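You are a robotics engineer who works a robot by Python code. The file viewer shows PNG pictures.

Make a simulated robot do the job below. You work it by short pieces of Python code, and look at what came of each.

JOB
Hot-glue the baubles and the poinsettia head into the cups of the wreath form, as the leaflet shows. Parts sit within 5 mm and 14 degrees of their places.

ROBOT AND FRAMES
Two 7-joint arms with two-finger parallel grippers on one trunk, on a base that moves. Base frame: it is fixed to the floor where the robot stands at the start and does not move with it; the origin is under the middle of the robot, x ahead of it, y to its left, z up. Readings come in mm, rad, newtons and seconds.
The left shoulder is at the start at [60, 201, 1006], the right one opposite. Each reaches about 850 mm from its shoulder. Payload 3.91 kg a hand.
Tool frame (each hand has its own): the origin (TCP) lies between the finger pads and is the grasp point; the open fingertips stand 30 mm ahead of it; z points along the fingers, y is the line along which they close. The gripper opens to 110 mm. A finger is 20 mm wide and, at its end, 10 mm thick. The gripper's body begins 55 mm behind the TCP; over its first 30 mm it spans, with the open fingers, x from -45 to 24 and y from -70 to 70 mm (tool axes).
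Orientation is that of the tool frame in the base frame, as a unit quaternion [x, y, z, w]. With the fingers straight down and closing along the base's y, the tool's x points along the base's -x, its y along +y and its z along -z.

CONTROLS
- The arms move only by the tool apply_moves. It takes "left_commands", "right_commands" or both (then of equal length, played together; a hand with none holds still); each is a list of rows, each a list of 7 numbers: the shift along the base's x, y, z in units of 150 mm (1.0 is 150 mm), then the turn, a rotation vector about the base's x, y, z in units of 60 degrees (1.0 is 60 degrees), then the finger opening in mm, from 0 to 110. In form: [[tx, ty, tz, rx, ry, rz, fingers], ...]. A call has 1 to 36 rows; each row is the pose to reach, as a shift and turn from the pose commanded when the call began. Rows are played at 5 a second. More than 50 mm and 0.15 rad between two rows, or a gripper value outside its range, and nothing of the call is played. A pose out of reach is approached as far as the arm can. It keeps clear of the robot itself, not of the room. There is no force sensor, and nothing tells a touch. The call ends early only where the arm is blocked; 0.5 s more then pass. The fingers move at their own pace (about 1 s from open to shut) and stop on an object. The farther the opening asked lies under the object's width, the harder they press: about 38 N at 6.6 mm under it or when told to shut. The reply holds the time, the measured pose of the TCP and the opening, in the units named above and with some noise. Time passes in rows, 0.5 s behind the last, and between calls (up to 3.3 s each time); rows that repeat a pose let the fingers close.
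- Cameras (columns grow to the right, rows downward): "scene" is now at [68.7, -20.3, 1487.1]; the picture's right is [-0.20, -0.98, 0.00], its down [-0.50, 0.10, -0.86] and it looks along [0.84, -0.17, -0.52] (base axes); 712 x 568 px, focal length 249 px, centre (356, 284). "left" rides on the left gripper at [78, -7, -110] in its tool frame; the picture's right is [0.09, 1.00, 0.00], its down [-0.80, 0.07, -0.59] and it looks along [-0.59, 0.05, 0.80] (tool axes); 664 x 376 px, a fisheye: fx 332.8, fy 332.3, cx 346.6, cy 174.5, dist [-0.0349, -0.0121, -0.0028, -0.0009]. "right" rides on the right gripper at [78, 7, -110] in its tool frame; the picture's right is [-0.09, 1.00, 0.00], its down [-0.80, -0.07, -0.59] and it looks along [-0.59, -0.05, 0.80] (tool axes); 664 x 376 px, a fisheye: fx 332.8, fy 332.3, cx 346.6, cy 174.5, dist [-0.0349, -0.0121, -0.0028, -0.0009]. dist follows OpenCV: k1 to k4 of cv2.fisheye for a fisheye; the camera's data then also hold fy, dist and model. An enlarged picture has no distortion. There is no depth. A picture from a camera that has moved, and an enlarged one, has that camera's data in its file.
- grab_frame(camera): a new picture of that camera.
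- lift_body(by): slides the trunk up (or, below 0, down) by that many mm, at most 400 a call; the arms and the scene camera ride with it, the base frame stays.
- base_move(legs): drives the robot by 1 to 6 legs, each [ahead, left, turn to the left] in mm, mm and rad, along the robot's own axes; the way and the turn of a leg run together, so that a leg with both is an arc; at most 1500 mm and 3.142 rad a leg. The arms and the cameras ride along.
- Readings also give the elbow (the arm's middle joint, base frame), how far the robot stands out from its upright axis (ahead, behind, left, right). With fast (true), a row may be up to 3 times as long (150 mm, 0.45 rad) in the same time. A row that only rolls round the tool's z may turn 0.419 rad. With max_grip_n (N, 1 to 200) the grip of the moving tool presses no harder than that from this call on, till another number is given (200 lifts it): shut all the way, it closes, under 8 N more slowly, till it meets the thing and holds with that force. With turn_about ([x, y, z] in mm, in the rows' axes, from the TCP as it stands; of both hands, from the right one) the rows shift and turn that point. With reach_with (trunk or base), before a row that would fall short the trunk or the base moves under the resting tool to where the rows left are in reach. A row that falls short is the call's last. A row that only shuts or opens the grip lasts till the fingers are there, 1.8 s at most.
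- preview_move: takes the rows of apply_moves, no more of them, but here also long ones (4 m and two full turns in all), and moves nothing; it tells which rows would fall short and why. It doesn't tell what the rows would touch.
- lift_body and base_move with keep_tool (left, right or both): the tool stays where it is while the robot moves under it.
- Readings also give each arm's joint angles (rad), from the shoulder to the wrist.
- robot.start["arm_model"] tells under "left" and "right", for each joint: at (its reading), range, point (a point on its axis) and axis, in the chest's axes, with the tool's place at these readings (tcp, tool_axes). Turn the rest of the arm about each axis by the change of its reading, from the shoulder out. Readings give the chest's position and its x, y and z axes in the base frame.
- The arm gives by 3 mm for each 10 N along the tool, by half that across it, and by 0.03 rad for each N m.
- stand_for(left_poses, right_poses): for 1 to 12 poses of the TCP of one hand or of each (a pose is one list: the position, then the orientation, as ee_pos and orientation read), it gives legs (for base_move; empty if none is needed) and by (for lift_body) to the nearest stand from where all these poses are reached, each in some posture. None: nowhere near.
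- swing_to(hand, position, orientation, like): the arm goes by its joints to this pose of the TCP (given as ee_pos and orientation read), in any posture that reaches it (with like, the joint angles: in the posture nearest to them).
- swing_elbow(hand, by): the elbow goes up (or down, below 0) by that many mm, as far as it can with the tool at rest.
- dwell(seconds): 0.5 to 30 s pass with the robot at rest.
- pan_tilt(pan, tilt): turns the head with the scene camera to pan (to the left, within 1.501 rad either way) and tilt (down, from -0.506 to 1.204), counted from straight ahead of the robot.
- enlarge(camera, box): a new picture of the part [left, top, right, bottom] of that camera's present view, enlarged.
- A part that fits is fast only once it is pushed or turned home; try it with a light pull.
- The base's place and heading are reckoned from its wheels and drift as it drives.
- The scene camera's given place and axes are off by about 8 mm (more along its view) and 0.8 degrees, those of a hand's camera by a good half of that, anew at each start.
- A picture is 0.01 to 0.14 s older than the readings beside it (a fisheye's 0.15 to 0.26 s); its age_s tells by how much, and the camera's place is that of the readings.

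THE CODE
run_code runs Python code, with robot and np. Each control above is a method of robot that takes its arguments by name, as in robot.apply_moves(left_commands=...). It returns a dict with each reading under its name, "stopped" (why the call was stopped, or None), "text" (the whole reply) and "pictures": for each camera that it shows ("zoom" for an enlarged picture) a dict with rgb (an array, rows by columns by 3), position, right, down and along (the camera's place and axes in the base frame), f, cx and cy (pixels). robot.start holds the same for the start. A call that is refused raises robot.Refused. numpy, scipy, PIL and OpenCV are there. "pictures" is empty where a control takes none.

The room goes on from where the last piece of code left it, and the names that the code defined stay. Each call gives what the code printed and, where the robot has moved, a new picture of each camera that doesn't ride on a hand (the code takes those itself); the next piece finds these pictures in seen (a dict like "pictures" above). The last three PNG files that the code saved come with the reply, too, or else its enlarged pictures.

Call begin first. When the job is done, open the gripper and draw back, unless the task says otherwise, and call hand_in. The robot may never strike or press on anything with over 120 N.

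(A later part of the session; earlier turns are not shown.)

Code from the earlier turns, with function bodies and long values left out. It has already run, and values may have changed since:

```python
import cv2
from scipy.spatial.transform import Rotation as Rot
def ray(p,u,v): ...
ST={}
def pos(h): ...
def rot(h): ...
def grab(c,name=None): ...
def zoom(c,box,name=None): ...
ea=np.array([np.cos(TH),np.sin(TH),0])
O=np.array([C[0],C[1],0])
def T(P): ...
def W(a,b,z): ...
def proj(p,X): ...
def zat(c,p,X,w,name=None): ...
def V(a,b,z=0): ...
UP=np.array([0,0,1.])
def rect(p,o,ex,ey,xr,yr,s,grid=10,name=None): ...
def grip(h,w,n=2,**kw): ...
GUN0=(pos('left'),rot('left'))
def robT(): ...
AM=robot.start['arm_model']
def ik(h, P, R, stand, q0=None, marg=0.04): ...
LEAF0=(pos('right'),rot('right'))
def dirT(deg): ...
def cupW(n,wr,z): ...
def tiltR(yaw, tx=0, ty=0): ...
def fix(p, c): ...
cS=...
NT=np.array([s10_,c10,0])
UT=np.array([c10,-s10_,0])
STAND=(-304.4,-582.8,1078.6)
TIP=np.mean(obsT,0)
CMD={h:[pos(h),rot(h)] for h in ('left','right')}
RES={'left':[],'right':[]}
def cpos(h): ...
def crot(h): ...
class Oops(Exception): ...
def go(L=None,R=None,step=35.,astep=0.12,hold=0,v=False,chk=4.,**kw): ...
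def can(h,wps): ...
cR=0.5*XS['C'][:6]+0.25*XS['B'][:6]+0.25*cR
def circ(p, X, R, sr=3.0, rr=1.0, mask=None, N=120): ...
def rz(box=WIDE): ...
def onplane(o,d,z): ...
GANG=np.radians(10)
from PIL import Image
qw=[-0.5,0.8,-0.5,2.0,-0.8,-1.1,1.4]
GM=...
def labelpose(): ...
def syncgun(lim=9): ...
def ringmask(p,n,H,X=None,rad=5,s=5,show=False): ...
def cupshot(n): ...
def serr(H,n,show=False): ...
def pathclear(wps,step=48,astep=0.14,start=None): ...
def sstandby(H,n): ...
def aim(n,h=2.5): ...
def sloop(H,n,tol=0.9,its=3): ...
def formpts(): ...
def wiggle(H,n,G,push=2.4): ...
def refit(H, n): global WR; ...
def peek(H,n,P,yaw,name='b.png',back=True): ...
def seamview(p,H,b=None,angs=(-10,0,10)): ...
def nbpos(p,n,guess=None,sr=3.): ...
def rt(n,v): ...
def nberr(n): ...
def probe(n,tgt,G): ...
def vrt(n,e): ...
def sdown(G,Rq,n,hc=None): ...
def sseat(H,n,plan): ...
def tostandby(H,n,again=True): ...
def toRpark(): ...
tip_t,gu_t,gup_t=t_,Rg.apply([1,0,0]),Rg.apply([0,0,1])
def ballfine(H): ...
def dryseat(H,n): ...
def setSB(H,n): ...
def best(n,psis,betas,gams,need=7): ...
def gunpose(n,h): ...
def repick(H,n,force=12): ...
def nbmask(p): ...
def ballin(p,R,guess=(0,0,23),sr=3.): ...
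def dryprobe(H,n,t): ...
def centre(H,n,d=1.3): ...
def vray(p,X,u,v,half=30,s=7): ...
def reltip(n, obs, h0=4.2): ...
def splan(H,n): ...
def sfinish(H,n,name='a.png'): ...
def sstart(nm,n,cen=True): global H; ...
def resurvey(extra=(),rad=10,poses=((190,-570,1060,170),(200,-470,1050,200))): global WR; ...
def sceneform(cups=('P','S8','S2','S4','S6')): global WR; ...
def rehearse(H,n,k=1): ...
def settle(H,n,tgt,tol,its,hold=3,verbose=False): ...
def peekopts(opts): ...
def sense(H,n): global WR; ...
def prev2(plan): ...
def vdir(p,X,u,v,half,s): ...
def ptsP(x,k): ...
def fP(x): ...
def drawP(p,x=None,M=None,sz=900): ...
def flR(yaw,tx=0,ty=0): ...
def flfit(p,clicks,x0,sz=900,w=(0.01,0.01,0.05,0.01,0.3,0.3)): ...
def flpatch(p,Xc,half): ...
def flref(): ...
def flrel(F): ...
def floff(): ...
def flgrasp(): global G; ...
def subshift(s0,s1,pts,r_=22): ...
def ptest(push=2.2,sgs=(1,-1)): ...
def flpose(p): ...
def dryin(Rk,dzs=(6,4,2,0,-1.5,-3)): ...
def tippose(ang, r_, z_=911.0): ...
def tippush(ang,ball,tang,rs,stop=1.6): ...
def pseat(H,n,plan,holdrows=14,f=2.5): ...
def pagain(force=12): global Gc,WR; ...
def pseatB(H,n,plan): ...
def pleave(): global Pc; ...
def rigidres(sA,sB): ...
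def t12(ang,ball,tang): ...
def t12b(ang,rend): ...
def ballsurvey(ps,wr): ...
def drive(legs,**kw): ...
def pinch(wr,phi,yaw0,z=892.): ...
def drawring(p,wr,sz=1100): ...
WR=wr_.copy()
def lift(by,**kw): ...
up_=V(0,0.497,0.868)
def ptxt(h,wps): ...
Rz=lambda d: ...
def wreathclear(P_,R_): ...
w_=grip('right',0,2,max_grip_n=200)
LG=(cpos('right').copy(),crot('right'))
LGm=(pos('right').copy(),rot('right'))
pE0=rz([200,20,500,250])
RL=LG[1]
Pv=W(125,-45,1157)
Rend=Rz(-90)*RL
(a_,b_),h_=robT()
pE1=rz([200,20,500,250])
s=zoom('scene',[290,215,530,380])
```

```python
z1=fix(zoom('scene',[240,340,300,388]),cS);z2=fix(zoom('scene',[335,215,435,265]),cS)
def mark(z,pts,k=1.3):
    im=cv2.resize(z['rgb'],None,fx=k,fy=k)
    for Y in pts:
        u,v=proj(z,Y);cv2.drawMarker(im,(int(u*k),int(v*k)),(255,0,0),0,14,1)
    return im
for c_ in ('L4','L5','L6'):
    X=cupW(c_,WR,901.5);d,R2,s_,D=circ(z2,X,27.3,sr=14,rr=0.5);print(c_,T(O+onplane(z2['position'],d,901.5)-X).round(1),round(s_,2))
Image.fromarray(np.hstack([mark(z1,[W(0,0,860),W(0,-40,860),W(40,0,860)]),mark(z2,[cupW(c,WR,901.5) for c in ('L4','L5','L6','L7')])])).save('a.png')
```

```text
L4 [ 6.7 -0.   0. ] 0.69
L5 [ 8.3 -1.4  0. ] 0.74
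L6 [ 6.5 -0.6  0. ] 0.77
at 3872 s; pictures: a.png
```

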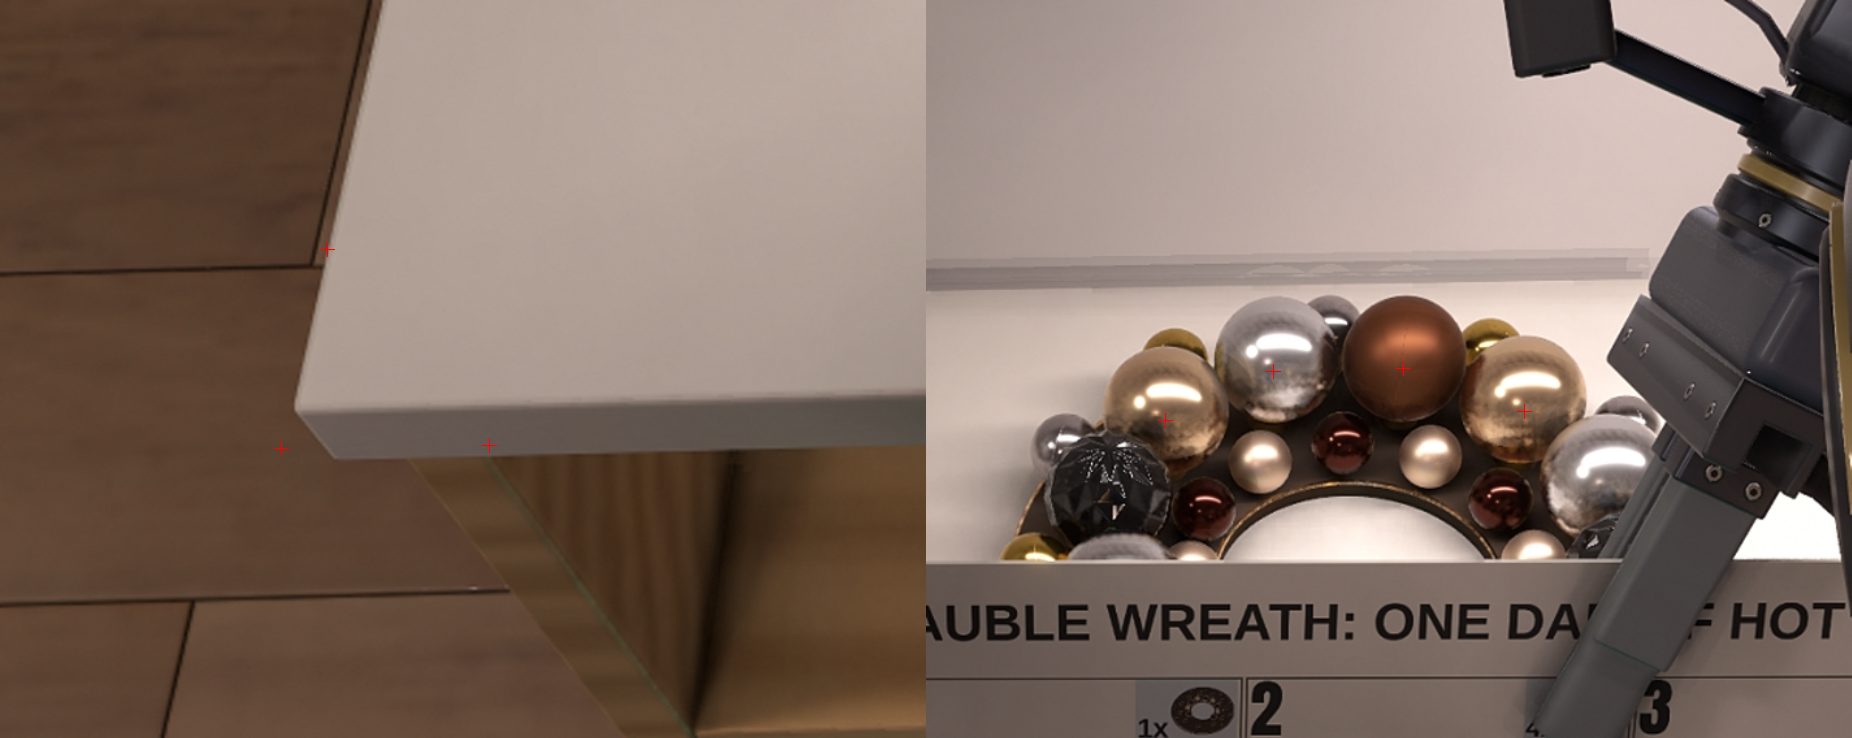

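```python
dy_=np.degrees((LEAF0[1]*RL.inv()).as_rotvec()[2]);Rend=Rz(dy_)*RL;print(dy_)
Pd=LEAF0[0]+ea*2;Pd[2]=LGm[0][2]
assert can('right',[(Pd+UP*35,Rend),(Pd-UP*3,Rend)])
go(R=[(Pd+UP*35,Rend,None,6)],hold=1,chk=7)
go(R=[(Pd+UP*6,Rend,None,5)],hold=2,chk=7);print(RES['right'][-1].round(3))
for dz in (3,1.5,0,-1.5,-3):
    go(R=[(Pd+UP*dz,Rend,None,1.5)],hold=2,chk=9);e=RES['right'][-1];print(dz,e.round(3),pos('right')[2])
    if e[2]>2.6: break
pE1=rz([200,20,500,250]);s=zoom('scene',[290,215,530,380]);Image.fromarray(np.hstack([cv2.resize(pE1['rgb'],(568,568)),s['rgb']])).save('a.png')
```

```text
-90.2178202799522
[ 1.741 -0.753 -0.8   -0.006 -0.002 -0.004]
3 [ 1.741  0.947 -0.5   -0.006 -0.002 -0.004] 1110.9
1.5 [ 0.741  0.047 -1.1   -0.006 -0.002 -0.004] 1108.8
0 [ 0.941 -0.353 -0.6   -0.006 -0.002 -0.004] 1107.8
-1.5 [ 1.841  0.847  0.8   -0.001 -0.001 -0.006] 1107.7
-3 [ 1.841  0.847  2.3   -0.001 -0.001 -0.006] 1107.7
at 3881 s; pictures: scene, a.png
```

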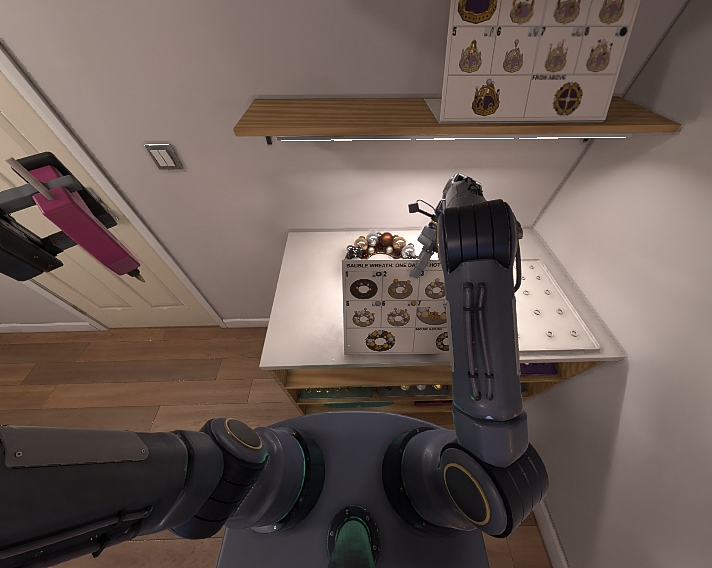

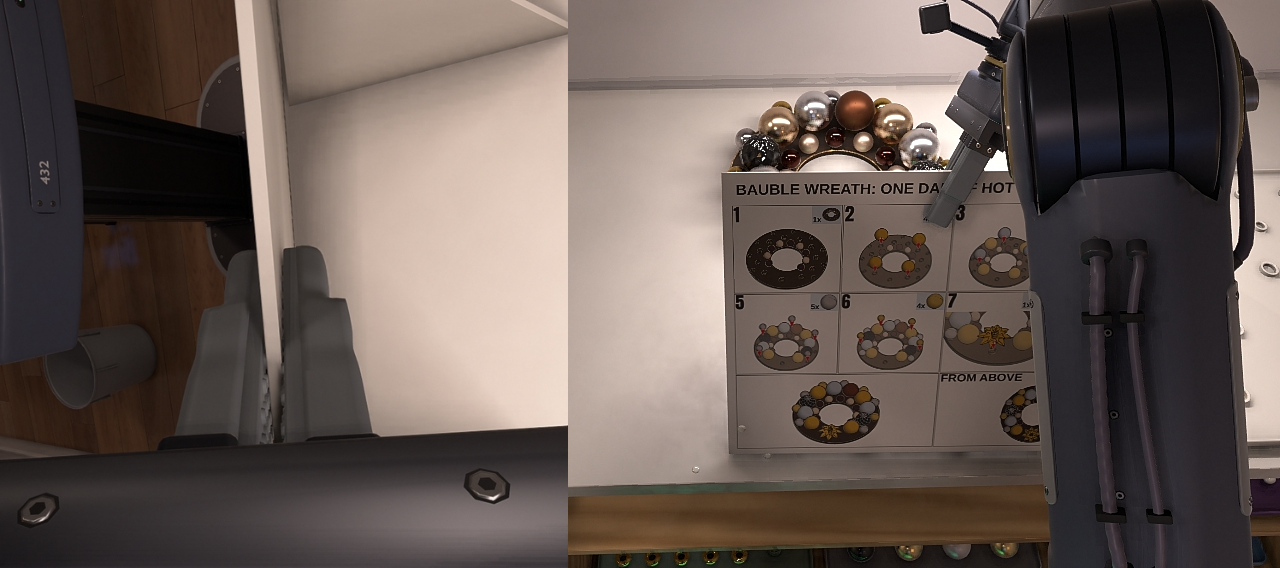

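```python
go(R=[(Pd-UP*0.8,Rend)],hold=1,chk=9);grip('right',12,2);grip('right',56,2)
sl_=V(0.497,0,0.868);c_=cpos('right')
wps=[(c_+sl_*35,Rend,None,10),(c_+sl_*35+UP*35,Rend,None,15),(c_+sl_*35+UP*75-ea*15,Rend,None,20),(c_+sl_*35+UP*95-ea*120,Rend,None,30)]
e,q,el,wr=ik('right',wps[0][0],Rend,(np.array(ST['chest position']),np.array(ST['chest axes'])) if 0 else STAND,qw) if 0 else (0,0,0,0)
print(ptxt('right',[w_[:2] for w_ in wps]));print(T(c_+sl_*35-Rend.apply([0,0,300])).round())
```

```text
every row is in reach
[ 331. -586. 1373.]
at 3883 s; pictures: scene
```

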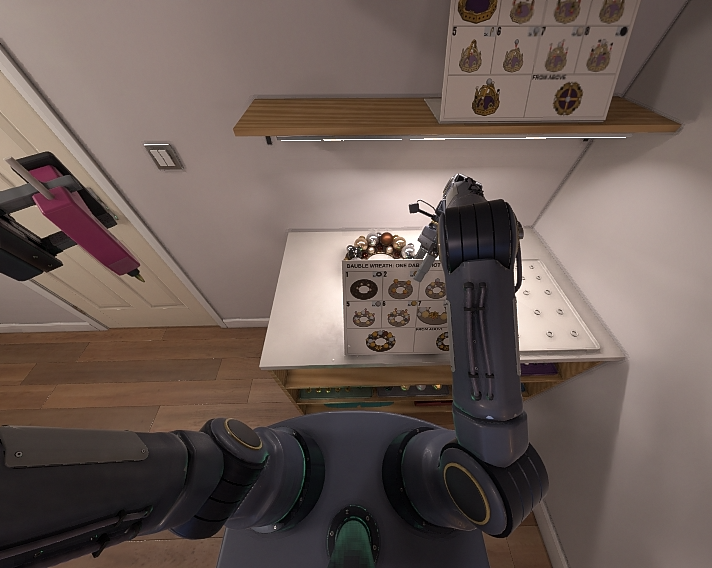

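```python
am=AM['right'];L6=np.linalg.norm(np.array(am['point'][5])-np.array(am['tcp']));print(L6)
wa=T(c_+sl_*35-Rend.apply([0,0,L6]))[0];print(wa);assert wa<345
go(R=wps,chk=9,hold=1)
go(R=[(W(-20,-560,1200),tiltR(130,0,0),30)],chk=9,hold=1) if can('right',[(W(-20,-560,1200),tiltR(130))]) else None
s=zoom('scene',[290,205,560,385]);Image.fromarray(s['rgb']).save('a.png')
p0=robot.start['pictures']['scene'];Image.fromarray(p0['rgb']).save('b.png')
print(T(GUN0[0]),[T(O+GUN0[1].apply(v)).round(2) for v in np.eye(3)]);print(tip_t,gu_t,gup_t,TIP,NT,UT,np.degrees(GANG));print(GM)
```

```text
205.00009756095238
287.4901477429777
[ 460.41982776 -118.07112759  945.4       ] [array([-0.17, -0.03,  0.98]), array([-0.96, -0.2 , -0.18]), array([ 0.21, -0.98,  0.  ])]
[ 57.56158767 114.44015858   9.31610156] [0.19911848 0.97996717 0.00402279] [ 0.979936   -0.19907196 -0.00978763] [ 63.26438395 112.67457775   5.28944172] [0.20363602 0.97904666 0.        ] [ 0.97904666 -0.20363602  0.        ] 11.749664799934214
{'tip': [0, 0, 0], 'stick': [-209, 0, 0], 'c1': [-126, -15.7, 7.35], 'c2': [-73.4, -15.7, 7.35], 'c3': [-73.4, -15.7, -7.35], 'c4': [-126, -15.7, -7.35], 'f1': [-126, 15.7, 7.35], 'f2': [-73.4, 15.7, 7.35], 'f3': [-73.4, 15.7, -7.35], 'f4': [-126, 15.7, -7.35]}
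at 3889 s; pictures: scene, a.png, b.png
```

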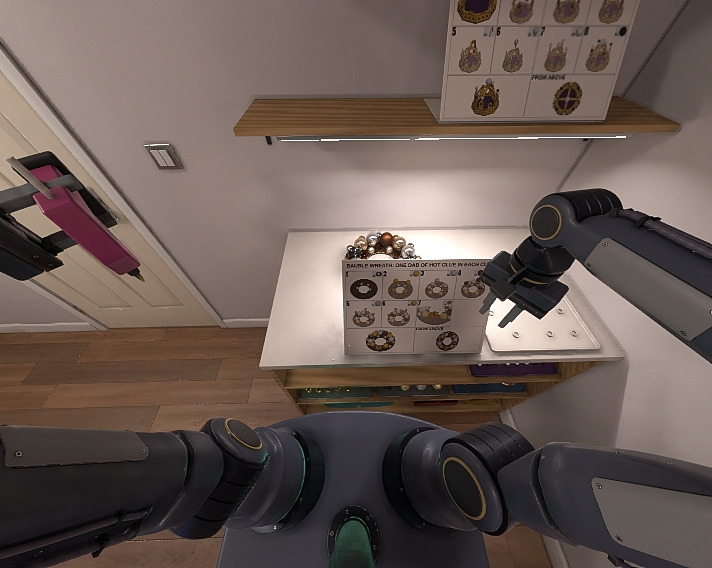

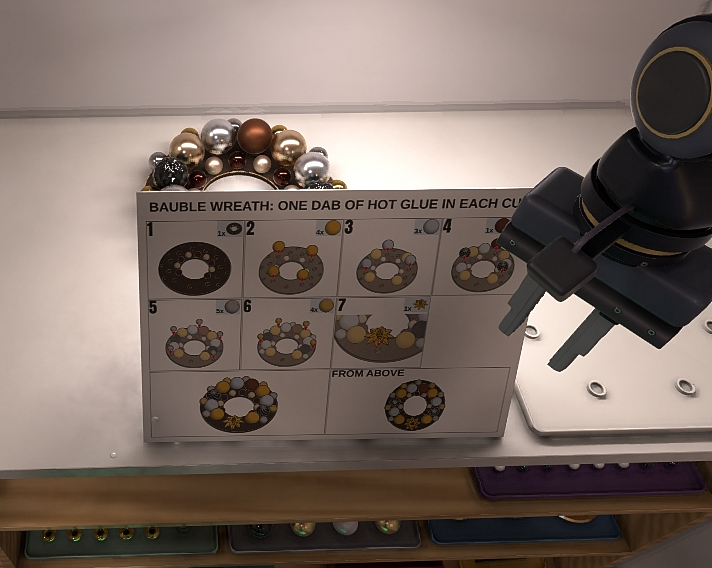

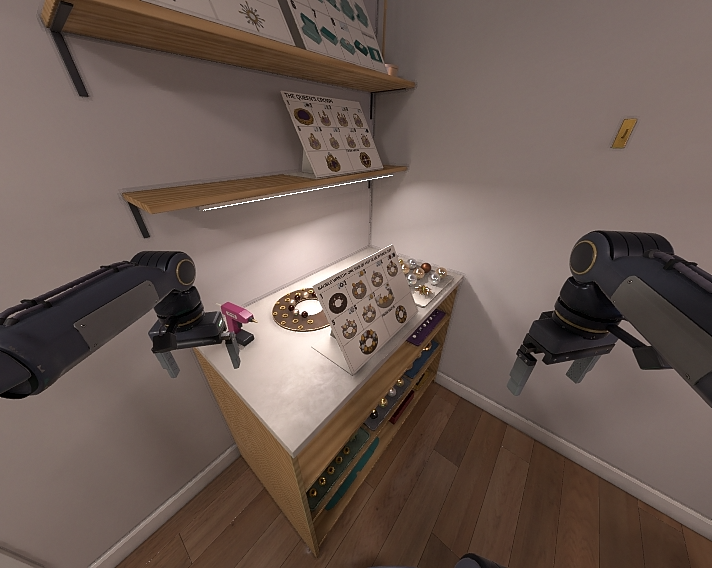

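```python
print(T(np.zeros(3)),ST['stands out'],T(pos('right')).round(),T(np.array(ST['right_elbow'])).round())
(a_,b_),h_=robT()
drive([[0,540-b_,0]]);print(T(pos('left')).round(),T(pos('right')).round(),ST['left_grip_width'],ST['stands out'])
syncgun(15)
```

```text
[-332.33539322  182.23946098    0.        ] [370.0, 287.0, 586.0, 400.0] [ -17. -562. 1198.] [-322. -615. 1449.]
None (array([-307.7,  529.7]), np.float64(0.012))
[  20.  915. 1395.] [  -4.  257. 1199.] 56.8 [370.0, 287.0, 588.0, 397.0]
  gun tip [ 64.4 111.8   5. ] ang 13.4 h [14.86 14.67] grip 56.8
at 3894 s; pictures: scene, 4612_zoom.png
```

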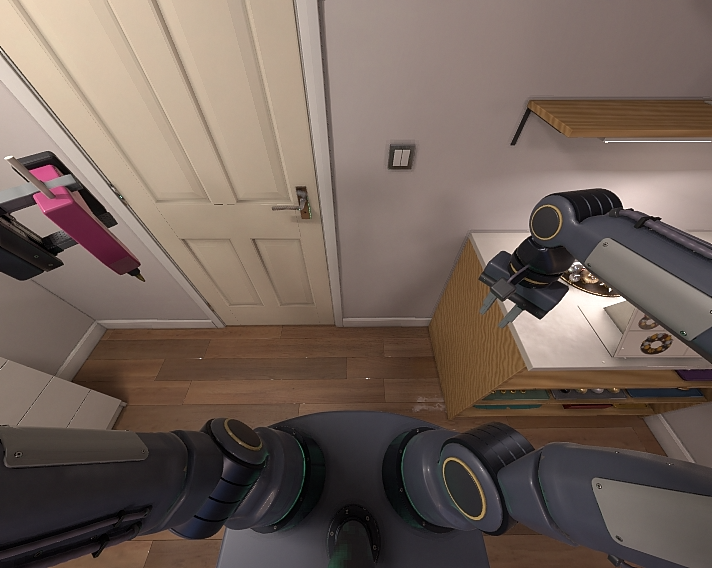

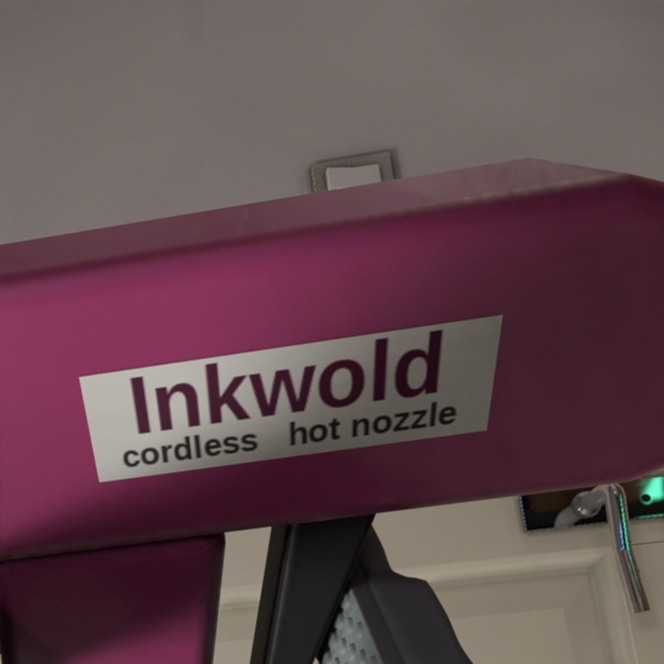

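```python
ang=np.radians(13.4);GU=np.array([np.sin(ang),np.cos(ang),0]);GUP=np.array([np.cos(ang),-np.sin(ang),0])
def gunup(zdeg,roll=0):
    # tool z level along zdeg; roll 0 = upright, 90 = nozzle down
    z=dirT(zdeg);fw=np.cross(z,UP);r=np.radians(roll);n_=fw*np.cos(r)-UP*np.sin(r);u_=UP*np.cos(r)+fw*np.sin(r)
    M=np.column_stack([n_,u_,np.cross(n_,u_)])@np.linalg.inv(np.column_stack([GU,GUP,np.cross(GU,GUP)]));return Rot.from_matrix(M)
print(np.degrees((gunup(-45,90)*crot('left').inv()).as_rotvec()).round(1),np.degrees((gunup(-78.2)*GUN0[1].inv()).as_rotvec()).round(1))
(a_,b_),h_=robT();Pu=W(a_+500,b_+290,1230)
opts={'A':[(W(a_+420,b_+330,1300),gunup(-35,90)),(Pu,gunup(-15,90)),(Pu,gunup(-15,45)),(Pu,gunup(-15,0)),(Pu,gunup(11.5,0))],
'B':[(W(a_+420,b_+330,1300),gunup(-45,90)),(Pu,gunup(-45,60)),(Pu,gunup(-45,30)),(Pu,gunup(-45,0)),(Pu,gunup(-15,0)),(Pu,gunup(11.5,0))]}
for k_,w_ in opts.items(): print(k_,ptxt('left',w_))
print(np.round(ST['left_joint angles'],2))
```

```text
[ 0.2  1.2 -0.4] [ 2.6 -1.8 -0.1]
A every row is in reach
B left hand would fall short: row 3, 4, 5 (row 3: joint 7 at its end (1 is at the shoulder); short by 0.0 mm and 0.175 rad; another posture of the arm reaches the last pose; with reach_with the robot looks for a place from which the rows are in reach)
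[ 0.91 -0.17 -0.1   1.7  -1.81 -1.78  2.65]
at 3894 s; pictures: scene
```

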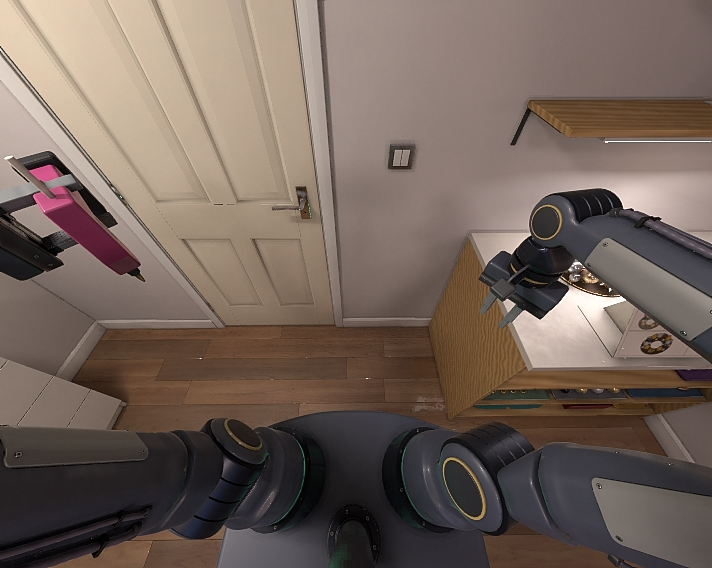

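```python
w_=opts['A'];Pf=W(a_+658,b_+550,1178)
print(ptxt('left',w_+[(Pf+UP*60,gunup(11.5)),(Pf,gunup(11.5))]))
go(L=w_[:2],step=20,astep=0.06,chk=9);go(L=w_[2:4],astep=0.07,chk=9);go(L=w_[4:],astep=0.06,hold=2,chk=9)
r,im=labelpose();print(r,ST['left_grip_width'],np.round(ST['left_joint angles'],2),T(np.array(ST['left_elbow'])).round(),ST['stands out'])
```

```text
every row is in reach
{'tip': array([ 61.98966576, 112.38633944,   5.45976436]), 'ang': np.float64(13.157995642405496), 'h': array([14.85, 14.7 ]), 'Ln': np.float64(53.00955493098712)} 57.0 [ 1.    0.22  1.04  2.31  0.22 -0.96  2.22] [-215.  900. 1428.] [544.0, 287.0, 446.0, 400.0]
at 3905 s; pictures: scene, 4621_zoom.png
```

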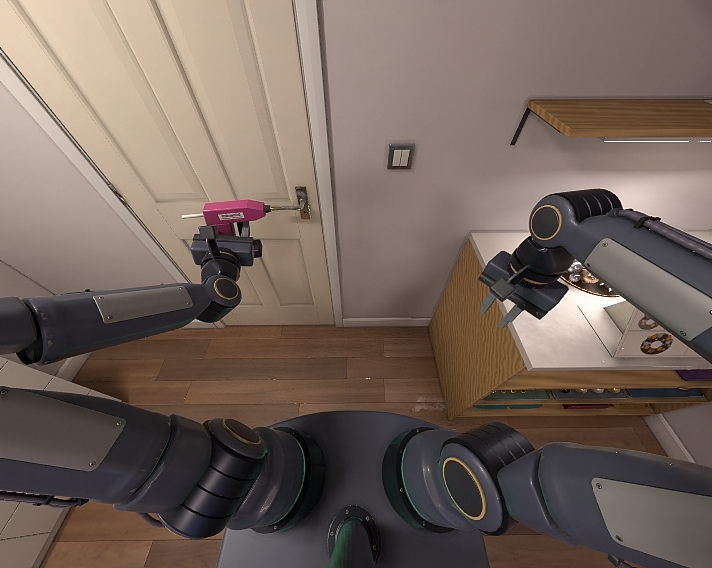

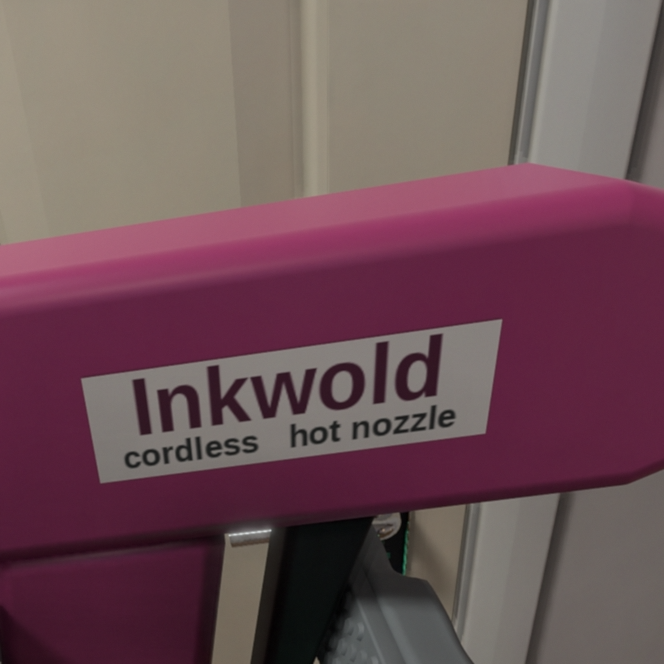

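```python
for P_,y_,ty in [(W(150,540,1260),262,-60),(W(120,520,1260),255,-55),(W(100,500,1280),250,-50)]:
    wp=[(W(60,400,1230),tiltR(200,0,-20),100),(P_,tiltR(y_,0,ty))]
    if can('right',wp): break
else: raise Oops('no view')
go(R=wp,hold=3,chk=9)
g=grab('right');Xg=pos('left')-UP*15;zg=fix(zat('right',g,Xg,170),cR);print(T(zg['position']).round(),T(Xg).round())
im=rect(zg,Xg,dirT(11.5),UP,(-70,70),(-100,90),5,grid=10)
Image.fromarray(np.hstack([im,cv2.resize(zg['rgb'],(im.shape[0],im.shape[0]))])).save('a.png')
```

```text
[ 128.  416. 1247.] [ 194.  820. 1214.]
at 3911 s; pictures: scene, a.png
```

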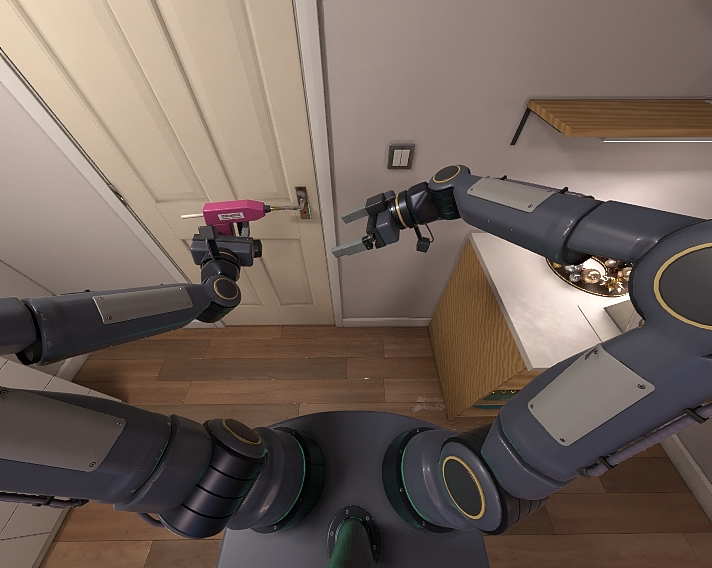

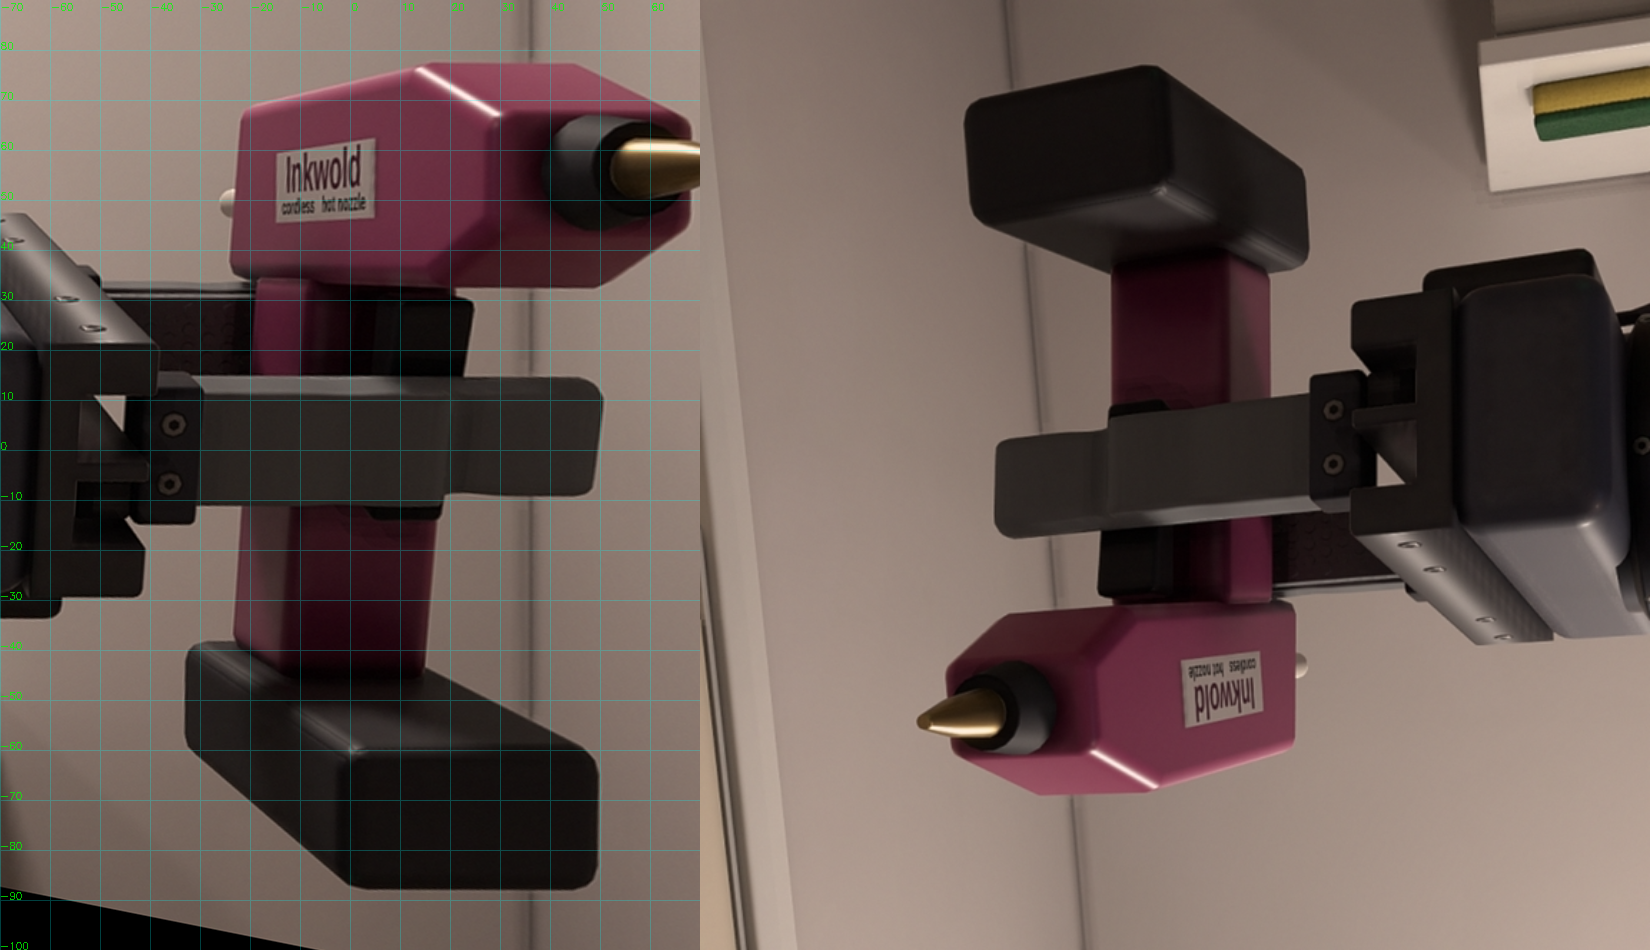

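```python
(a_,b_),h_=robT()
go(R=[(W(60,400,1230),tiltR(200,0,-20),30),(W(a_+300,b_-270,1200),tiltR(180))],chk=9)
print(ST['stands out'])
drive([[0,0,-np.pi/2-h_]]);print(ST['stands out'],ST['left_grip_width'])
(a_,b_),h_=robT()
drive([[b_-540,-90-a_,0]]);print(T(pos('left')).round(),T(np.array(ST['left_elbow'])).round(),ST['left_grip_width'])
```

```text
[544.0, 287.0, 445.0, 409.0]
None (array([-310.6,  529.7]), np.float64(-1.559))
[544.0, 287.0, 445.0, 408.0] 57.0
None (array([-92.7, 542.2]), np.float64(-1.56))
[ 200.   38. 1231.] [ 278.  447. 1431.] 57.0
at 3921 s; pictures: scene
```

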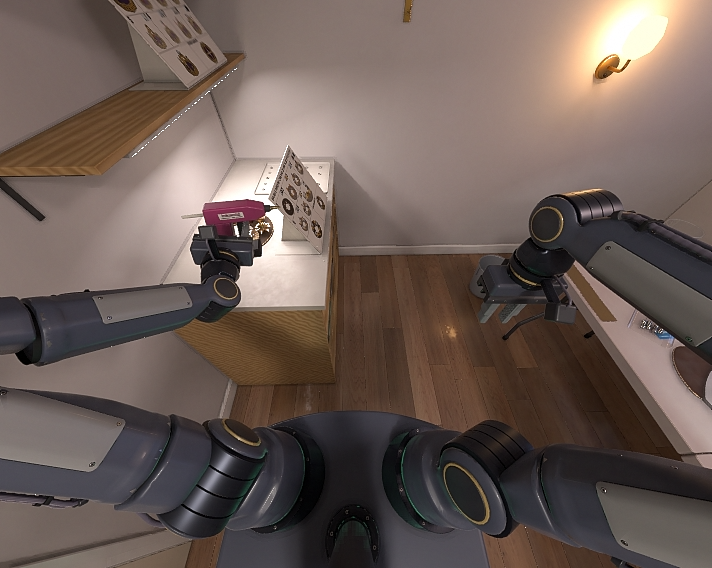

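```python
lift(930-ST['chest position'][2]);print(T(pos('left')).round(),T(pos('right')).round())
z1=fix(zoom('scene',[230,190,400,326]),cS)
pts=[W(0,0,860),W(0,-100,860),W(100,0,860),W(0,-400,860),W(0,-800,860),W(300,0,860)]
Image.fromarray(mark(z1,pts,1.8)).save('a.png')
Rg=gunup(-78.2);Gg=GUN0[0].copy()
print(ptxt('left',[(W(330,0,1020),Rg),(Gg+UP*65,Rg),(Gg-UP*6,Rg),(Gg-Rg.apply([0,0,120]),Rg)]))
```

```text
None [-39.2, 428.9, 930.8]
[ 201.   37. 1018.] [-361.  236.  989.]
every row is in reach
at 3924 s; pictures: scene, a.png
```

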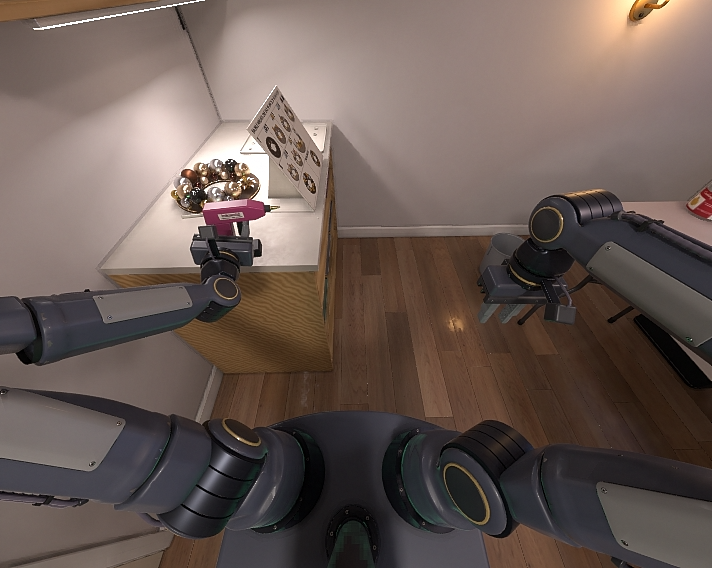

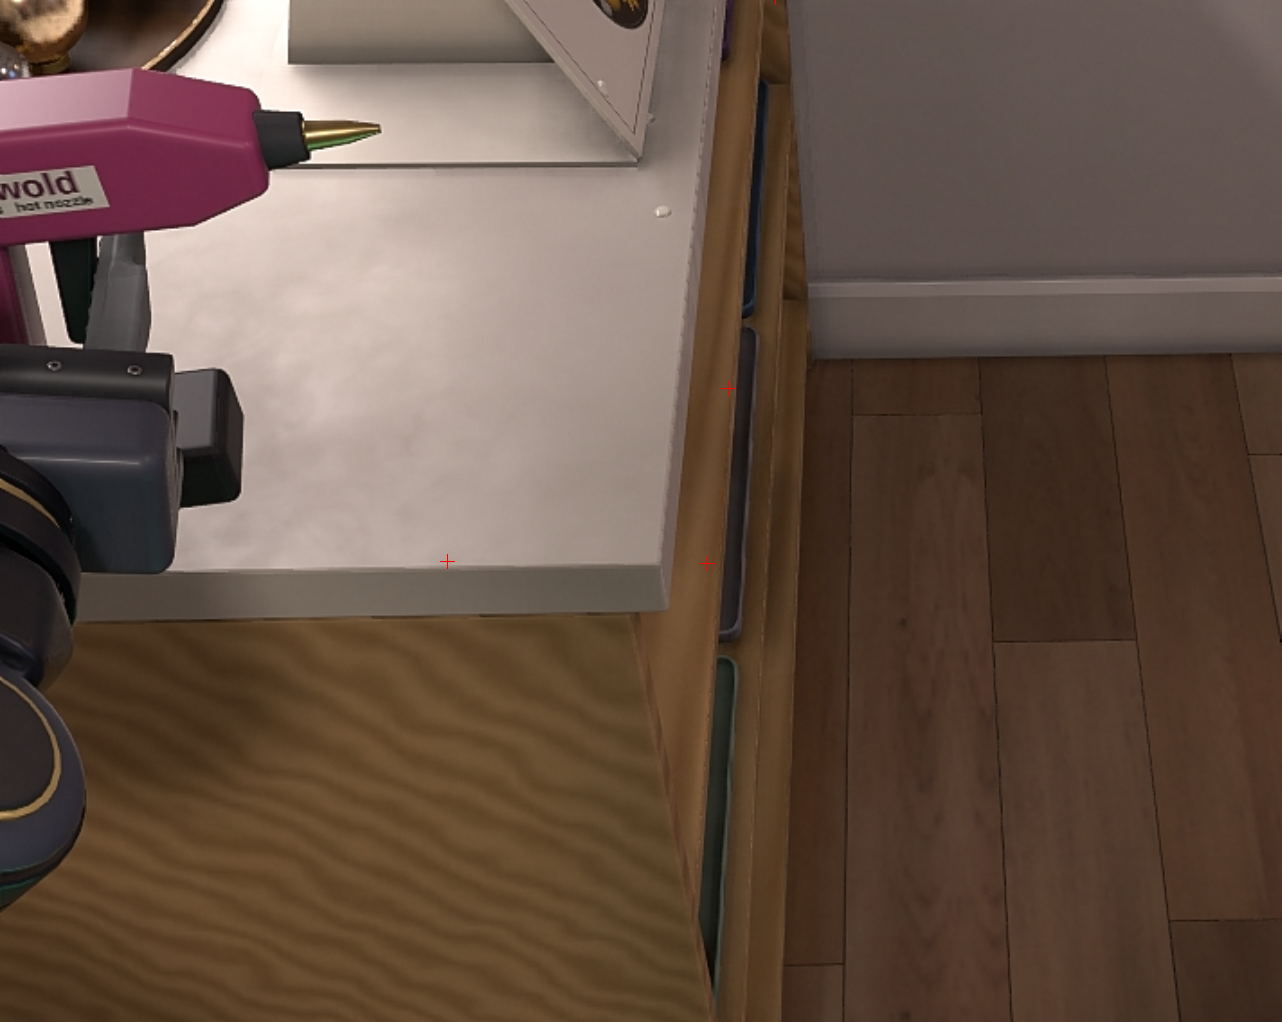

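```python
c0=onplane(*ray(z1,662/1.8,563/1.8),860.);c1=onplane(*ray(z1,150/1.8,571/1.8),860.);print(T(c0).round(1),T(c1).round(1))
z2=fix(zoom('scene',[160,145,275,220]),cS);offs=[]
for c_ in ('L6','L7','L10','L4'):
    X=cupW(c_,WR,901.5)+V(15,0,0);d,R2,s_,D=circ(z2,X,27.3,sr=14,rr=0.5);o=T(O+onplane(z2['position'],d,901.5)-cupW(c_,WR,901.5));print(c_,o.round(1),round(s_,2))
Image.fromarray(z2['rgb']).save('a.png')
```

```text
[ 17.4  -0.3 860. ] [213.    6.2 860. ]
L6 [18.  21.2  0. ] 0.47
L7 [16.1 23.3  0. ] 0.52
L10 [23.6 13.8  0. ] 0.7
L4 [17.7 19.   0. ] 0.51
at 3924 s; pictures: a.png
```

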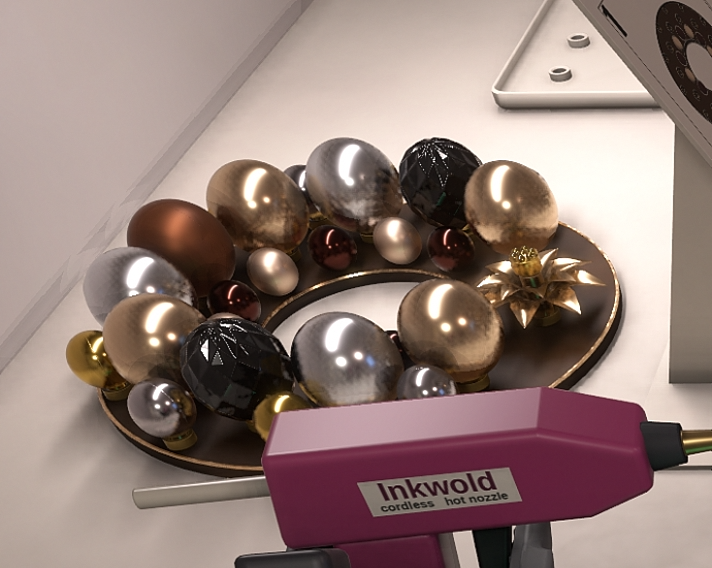

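```python
p0=robot.start['pictures']['scene']
print(T(onplane(*ray(p0,257,322),986.)).round(),T(onplane(*ray(p0,295,455),860.)).round())
crop=cv2.resize(p0['rgb'][285:365,200:290],None,fx=9,fy=9,interpolation=cv2.INTER_CUBIC)
tip0=GUN0[0]+GUN0[1].apply([56,114.5,3]);print(T(tip0).round())
for Y in (tip0,GUN0[0]):
    u,v=proj(p0,Y);cv2.drawMarker(crop,(int((u-200+.5)*9),int((v-285+.5)*9)),(0,255,0),0,16,2)
Rg=gunup(-76.5);Gg=GUN0[0]+V(18,12,0)
wp=[(W(340,10,1020),Rg),(Gg+UP*60,Rg)];assert can('left',wp+[(Gg-UP*8,Rg)])
go(L=wp,step=20,astep=0.06,hold=2,chk=8);print(T(pos('left')).round(),T(np.array(ST['left_elbow'])).round(),ST['left_grip_width'],labelpose()[0])
s=zoom('scene',[60,150,260,310]);Image.fromarray(np.hstack([cv2.resize(crop,(639,568)),s['rgb']])).save('a.png')
```

```text
[ 331. -146.  986.] [ -2.  -9. 860.]
[ 341. -146.  980.]
[ 476. -105. 1007.] [ 393.  395. 1091.] 57.0 {'tip': array([ 62.84434749, 112.30351665,   6.12436442]), 'ang': np.float64(13.654564688970549), 'h': array([14.91, 14.67]), 'Ln': np.float64(52.64155687542125)}
at 3929 s; pictures: scene, a.png
```

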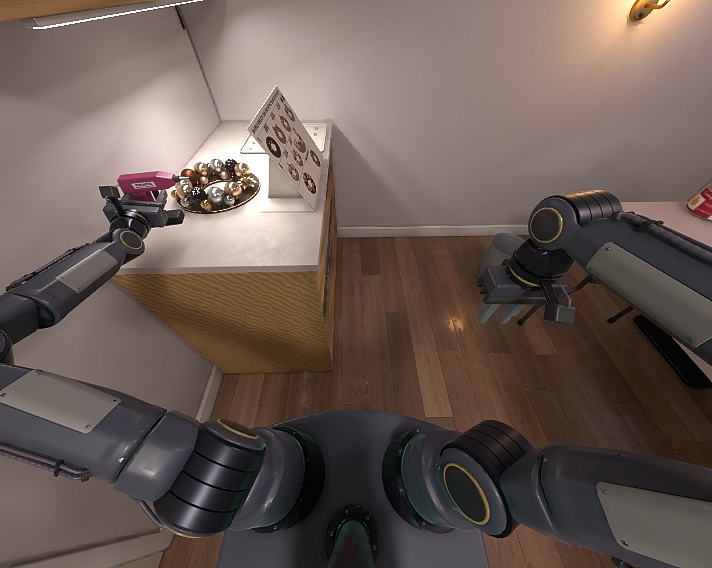

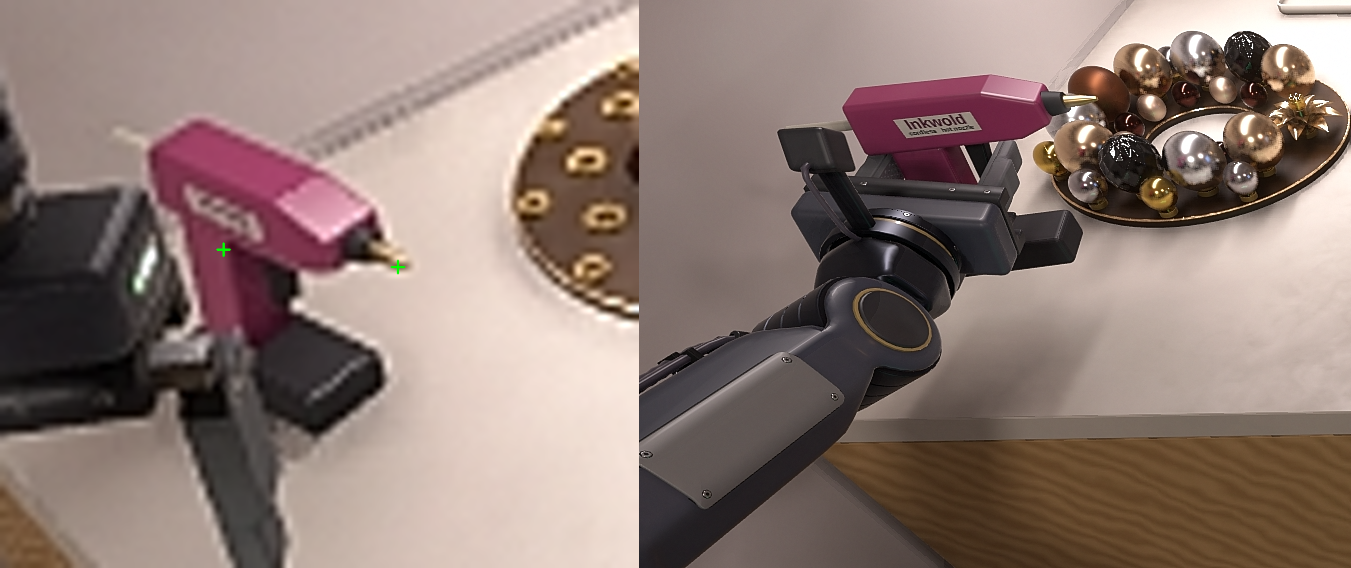

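```python
Gg=Gg+V(-3,0,0)
go(L=[(np.r_[Gg[:2],965],Rg,None,10),(np.r_[Gg[:2],954],Rg,None,3)],hold=2,chk=8);print(RES['left'][-1].round(3))
z_=954.;hist=[]
while z_>936:
    z_-=1.5;go(L=[(np.r_[Gg[:2],z_],Rg,None,1.6)],hold=2,chk=9);e=RES['left'][-1];hist.append(pos('left')[2]);print(z_,e.round(3),pos('left')[2],ST['left_grip_width'])
    if e[2]>2.6 and len(hist)>1 and hist[-2]-hist[-1]<0.7: break
print(labelpose()[0])
s=zoom('scene',[90,160,230,272]);Image.fromarray(s['rgb']).save('a.png')
```

```text
[-2.271 -0.651  0.6    0.001  0.003 -0.003]
952.5 [-2.771  0.149  1.    -0.     0.004 -0.004] 953.5 57.0
951.0 [-2.171 -0.051  1.3    0.001  0.003 -0.003] 952.3 57.0
949.5 [-1.971  0.249  1.2   -0.     0.004 -0.004] 950.7 57.0
948.0 [-2.671  1.149 -0.2    0.001  0.003 -0.003] 947.8 57.0
946.5 [-4.171  0.849  1.     0.001  0.003 -0.003] 947.5 57.0
945.0 [-1.971 -1.051  1.2    0.     0.006 -0.007] 946.2 57.0
943.5 [-1.771 -0.851  2.6   -0.002  0.004 -0.003] 946.1 57.0
{'tip': array([ 62.97018873, 112.34181899,   6.19788333]), 'ang': np.float64(13.686046385841172), 'h': array([14.9 , 14.66]), 'Ln': np.float64(52.601162083752754)}
at 3937 s; pictures: scene, a.png
```

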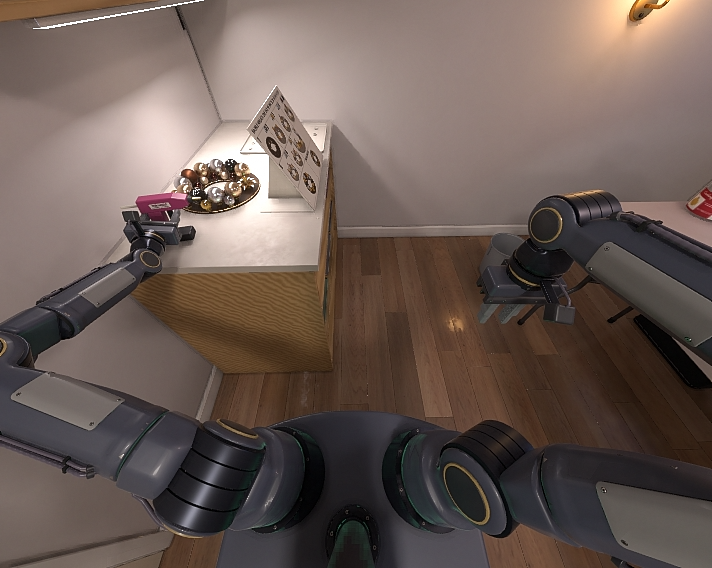

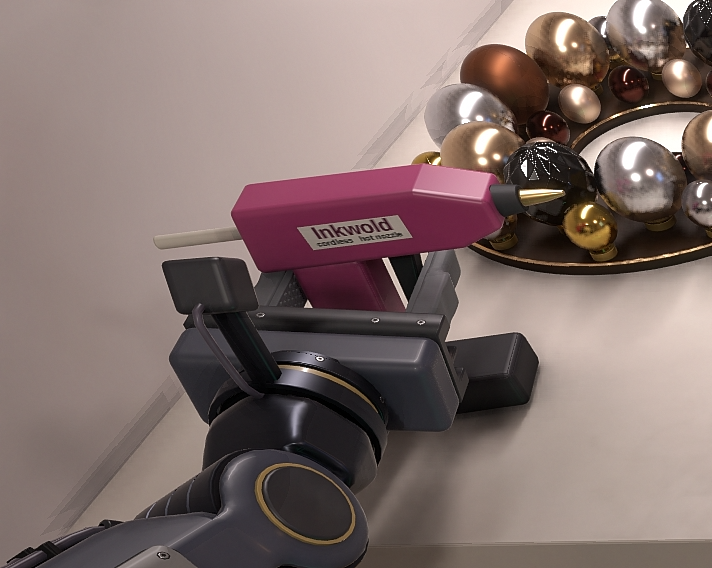

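```python
import inspect
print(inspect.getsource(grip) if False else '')
go(L=[(np.r_[Gg[:2],945.3],Rg)],hold=1,chk=9)
print(pos('left'), cpos('left'))
r=robot.grab_frame(camera='left')
from PIL import Image
Image.fromarray(r['pictures']['left']['rgb']).save('l0.png')
r=robot.grab_frame(camera='scene')
Image.fromarray(r['pictures']['scene']['rgb']).save('s0.png')
print(r['text'][:1500])
```

```text
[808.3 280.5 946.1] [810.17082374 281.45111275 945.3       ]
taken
at 3937 s; pictures: scene, l0.png, s0.png
```

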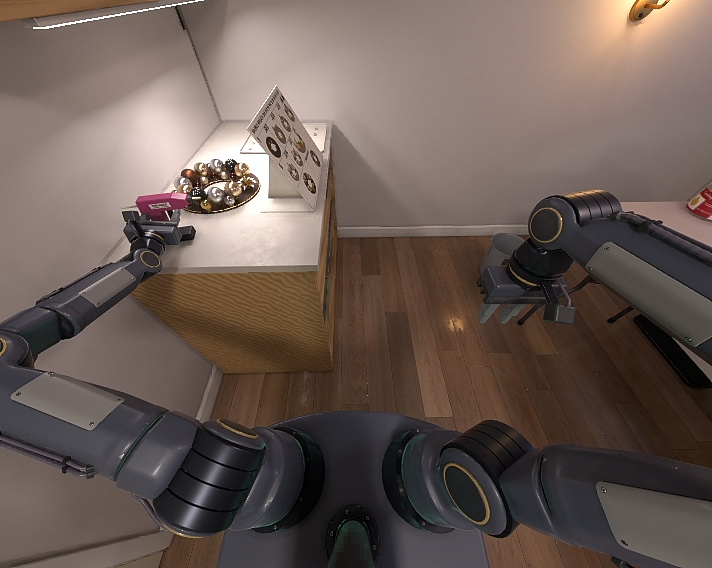

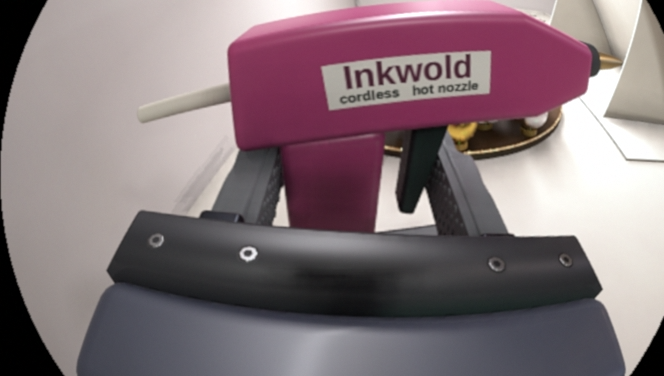

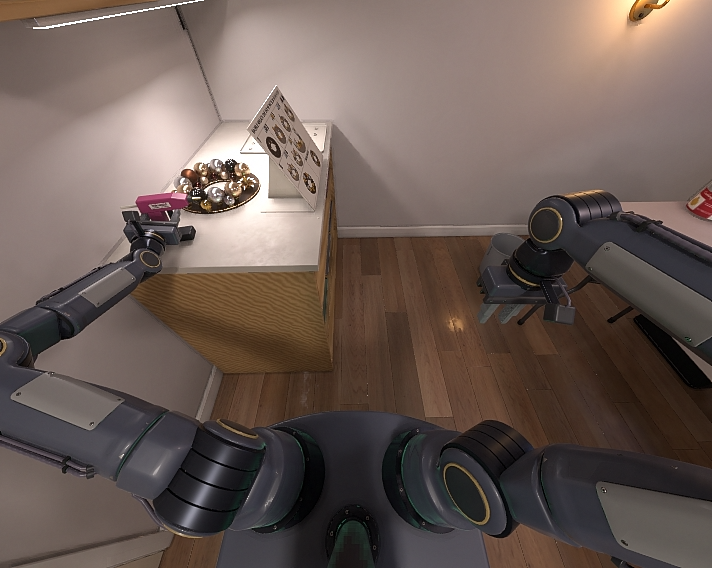

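```python
grip('left',63,2)
print(pos('left'))
r=robot.grab_frame(camera='left')
Image.fromarray(r['pictures']['left']['rgb']).save('l1.png')
robot.dwell(seconds=1.5)
r=robot.grab_frame(camera='left')
Image.fromarray(r['pictures']['left']['rgb']).save('l2.png')
```

```text
[809.1 280.6 945.7]
at 3940 s; pictures: scene, l1.png, l2.png
```

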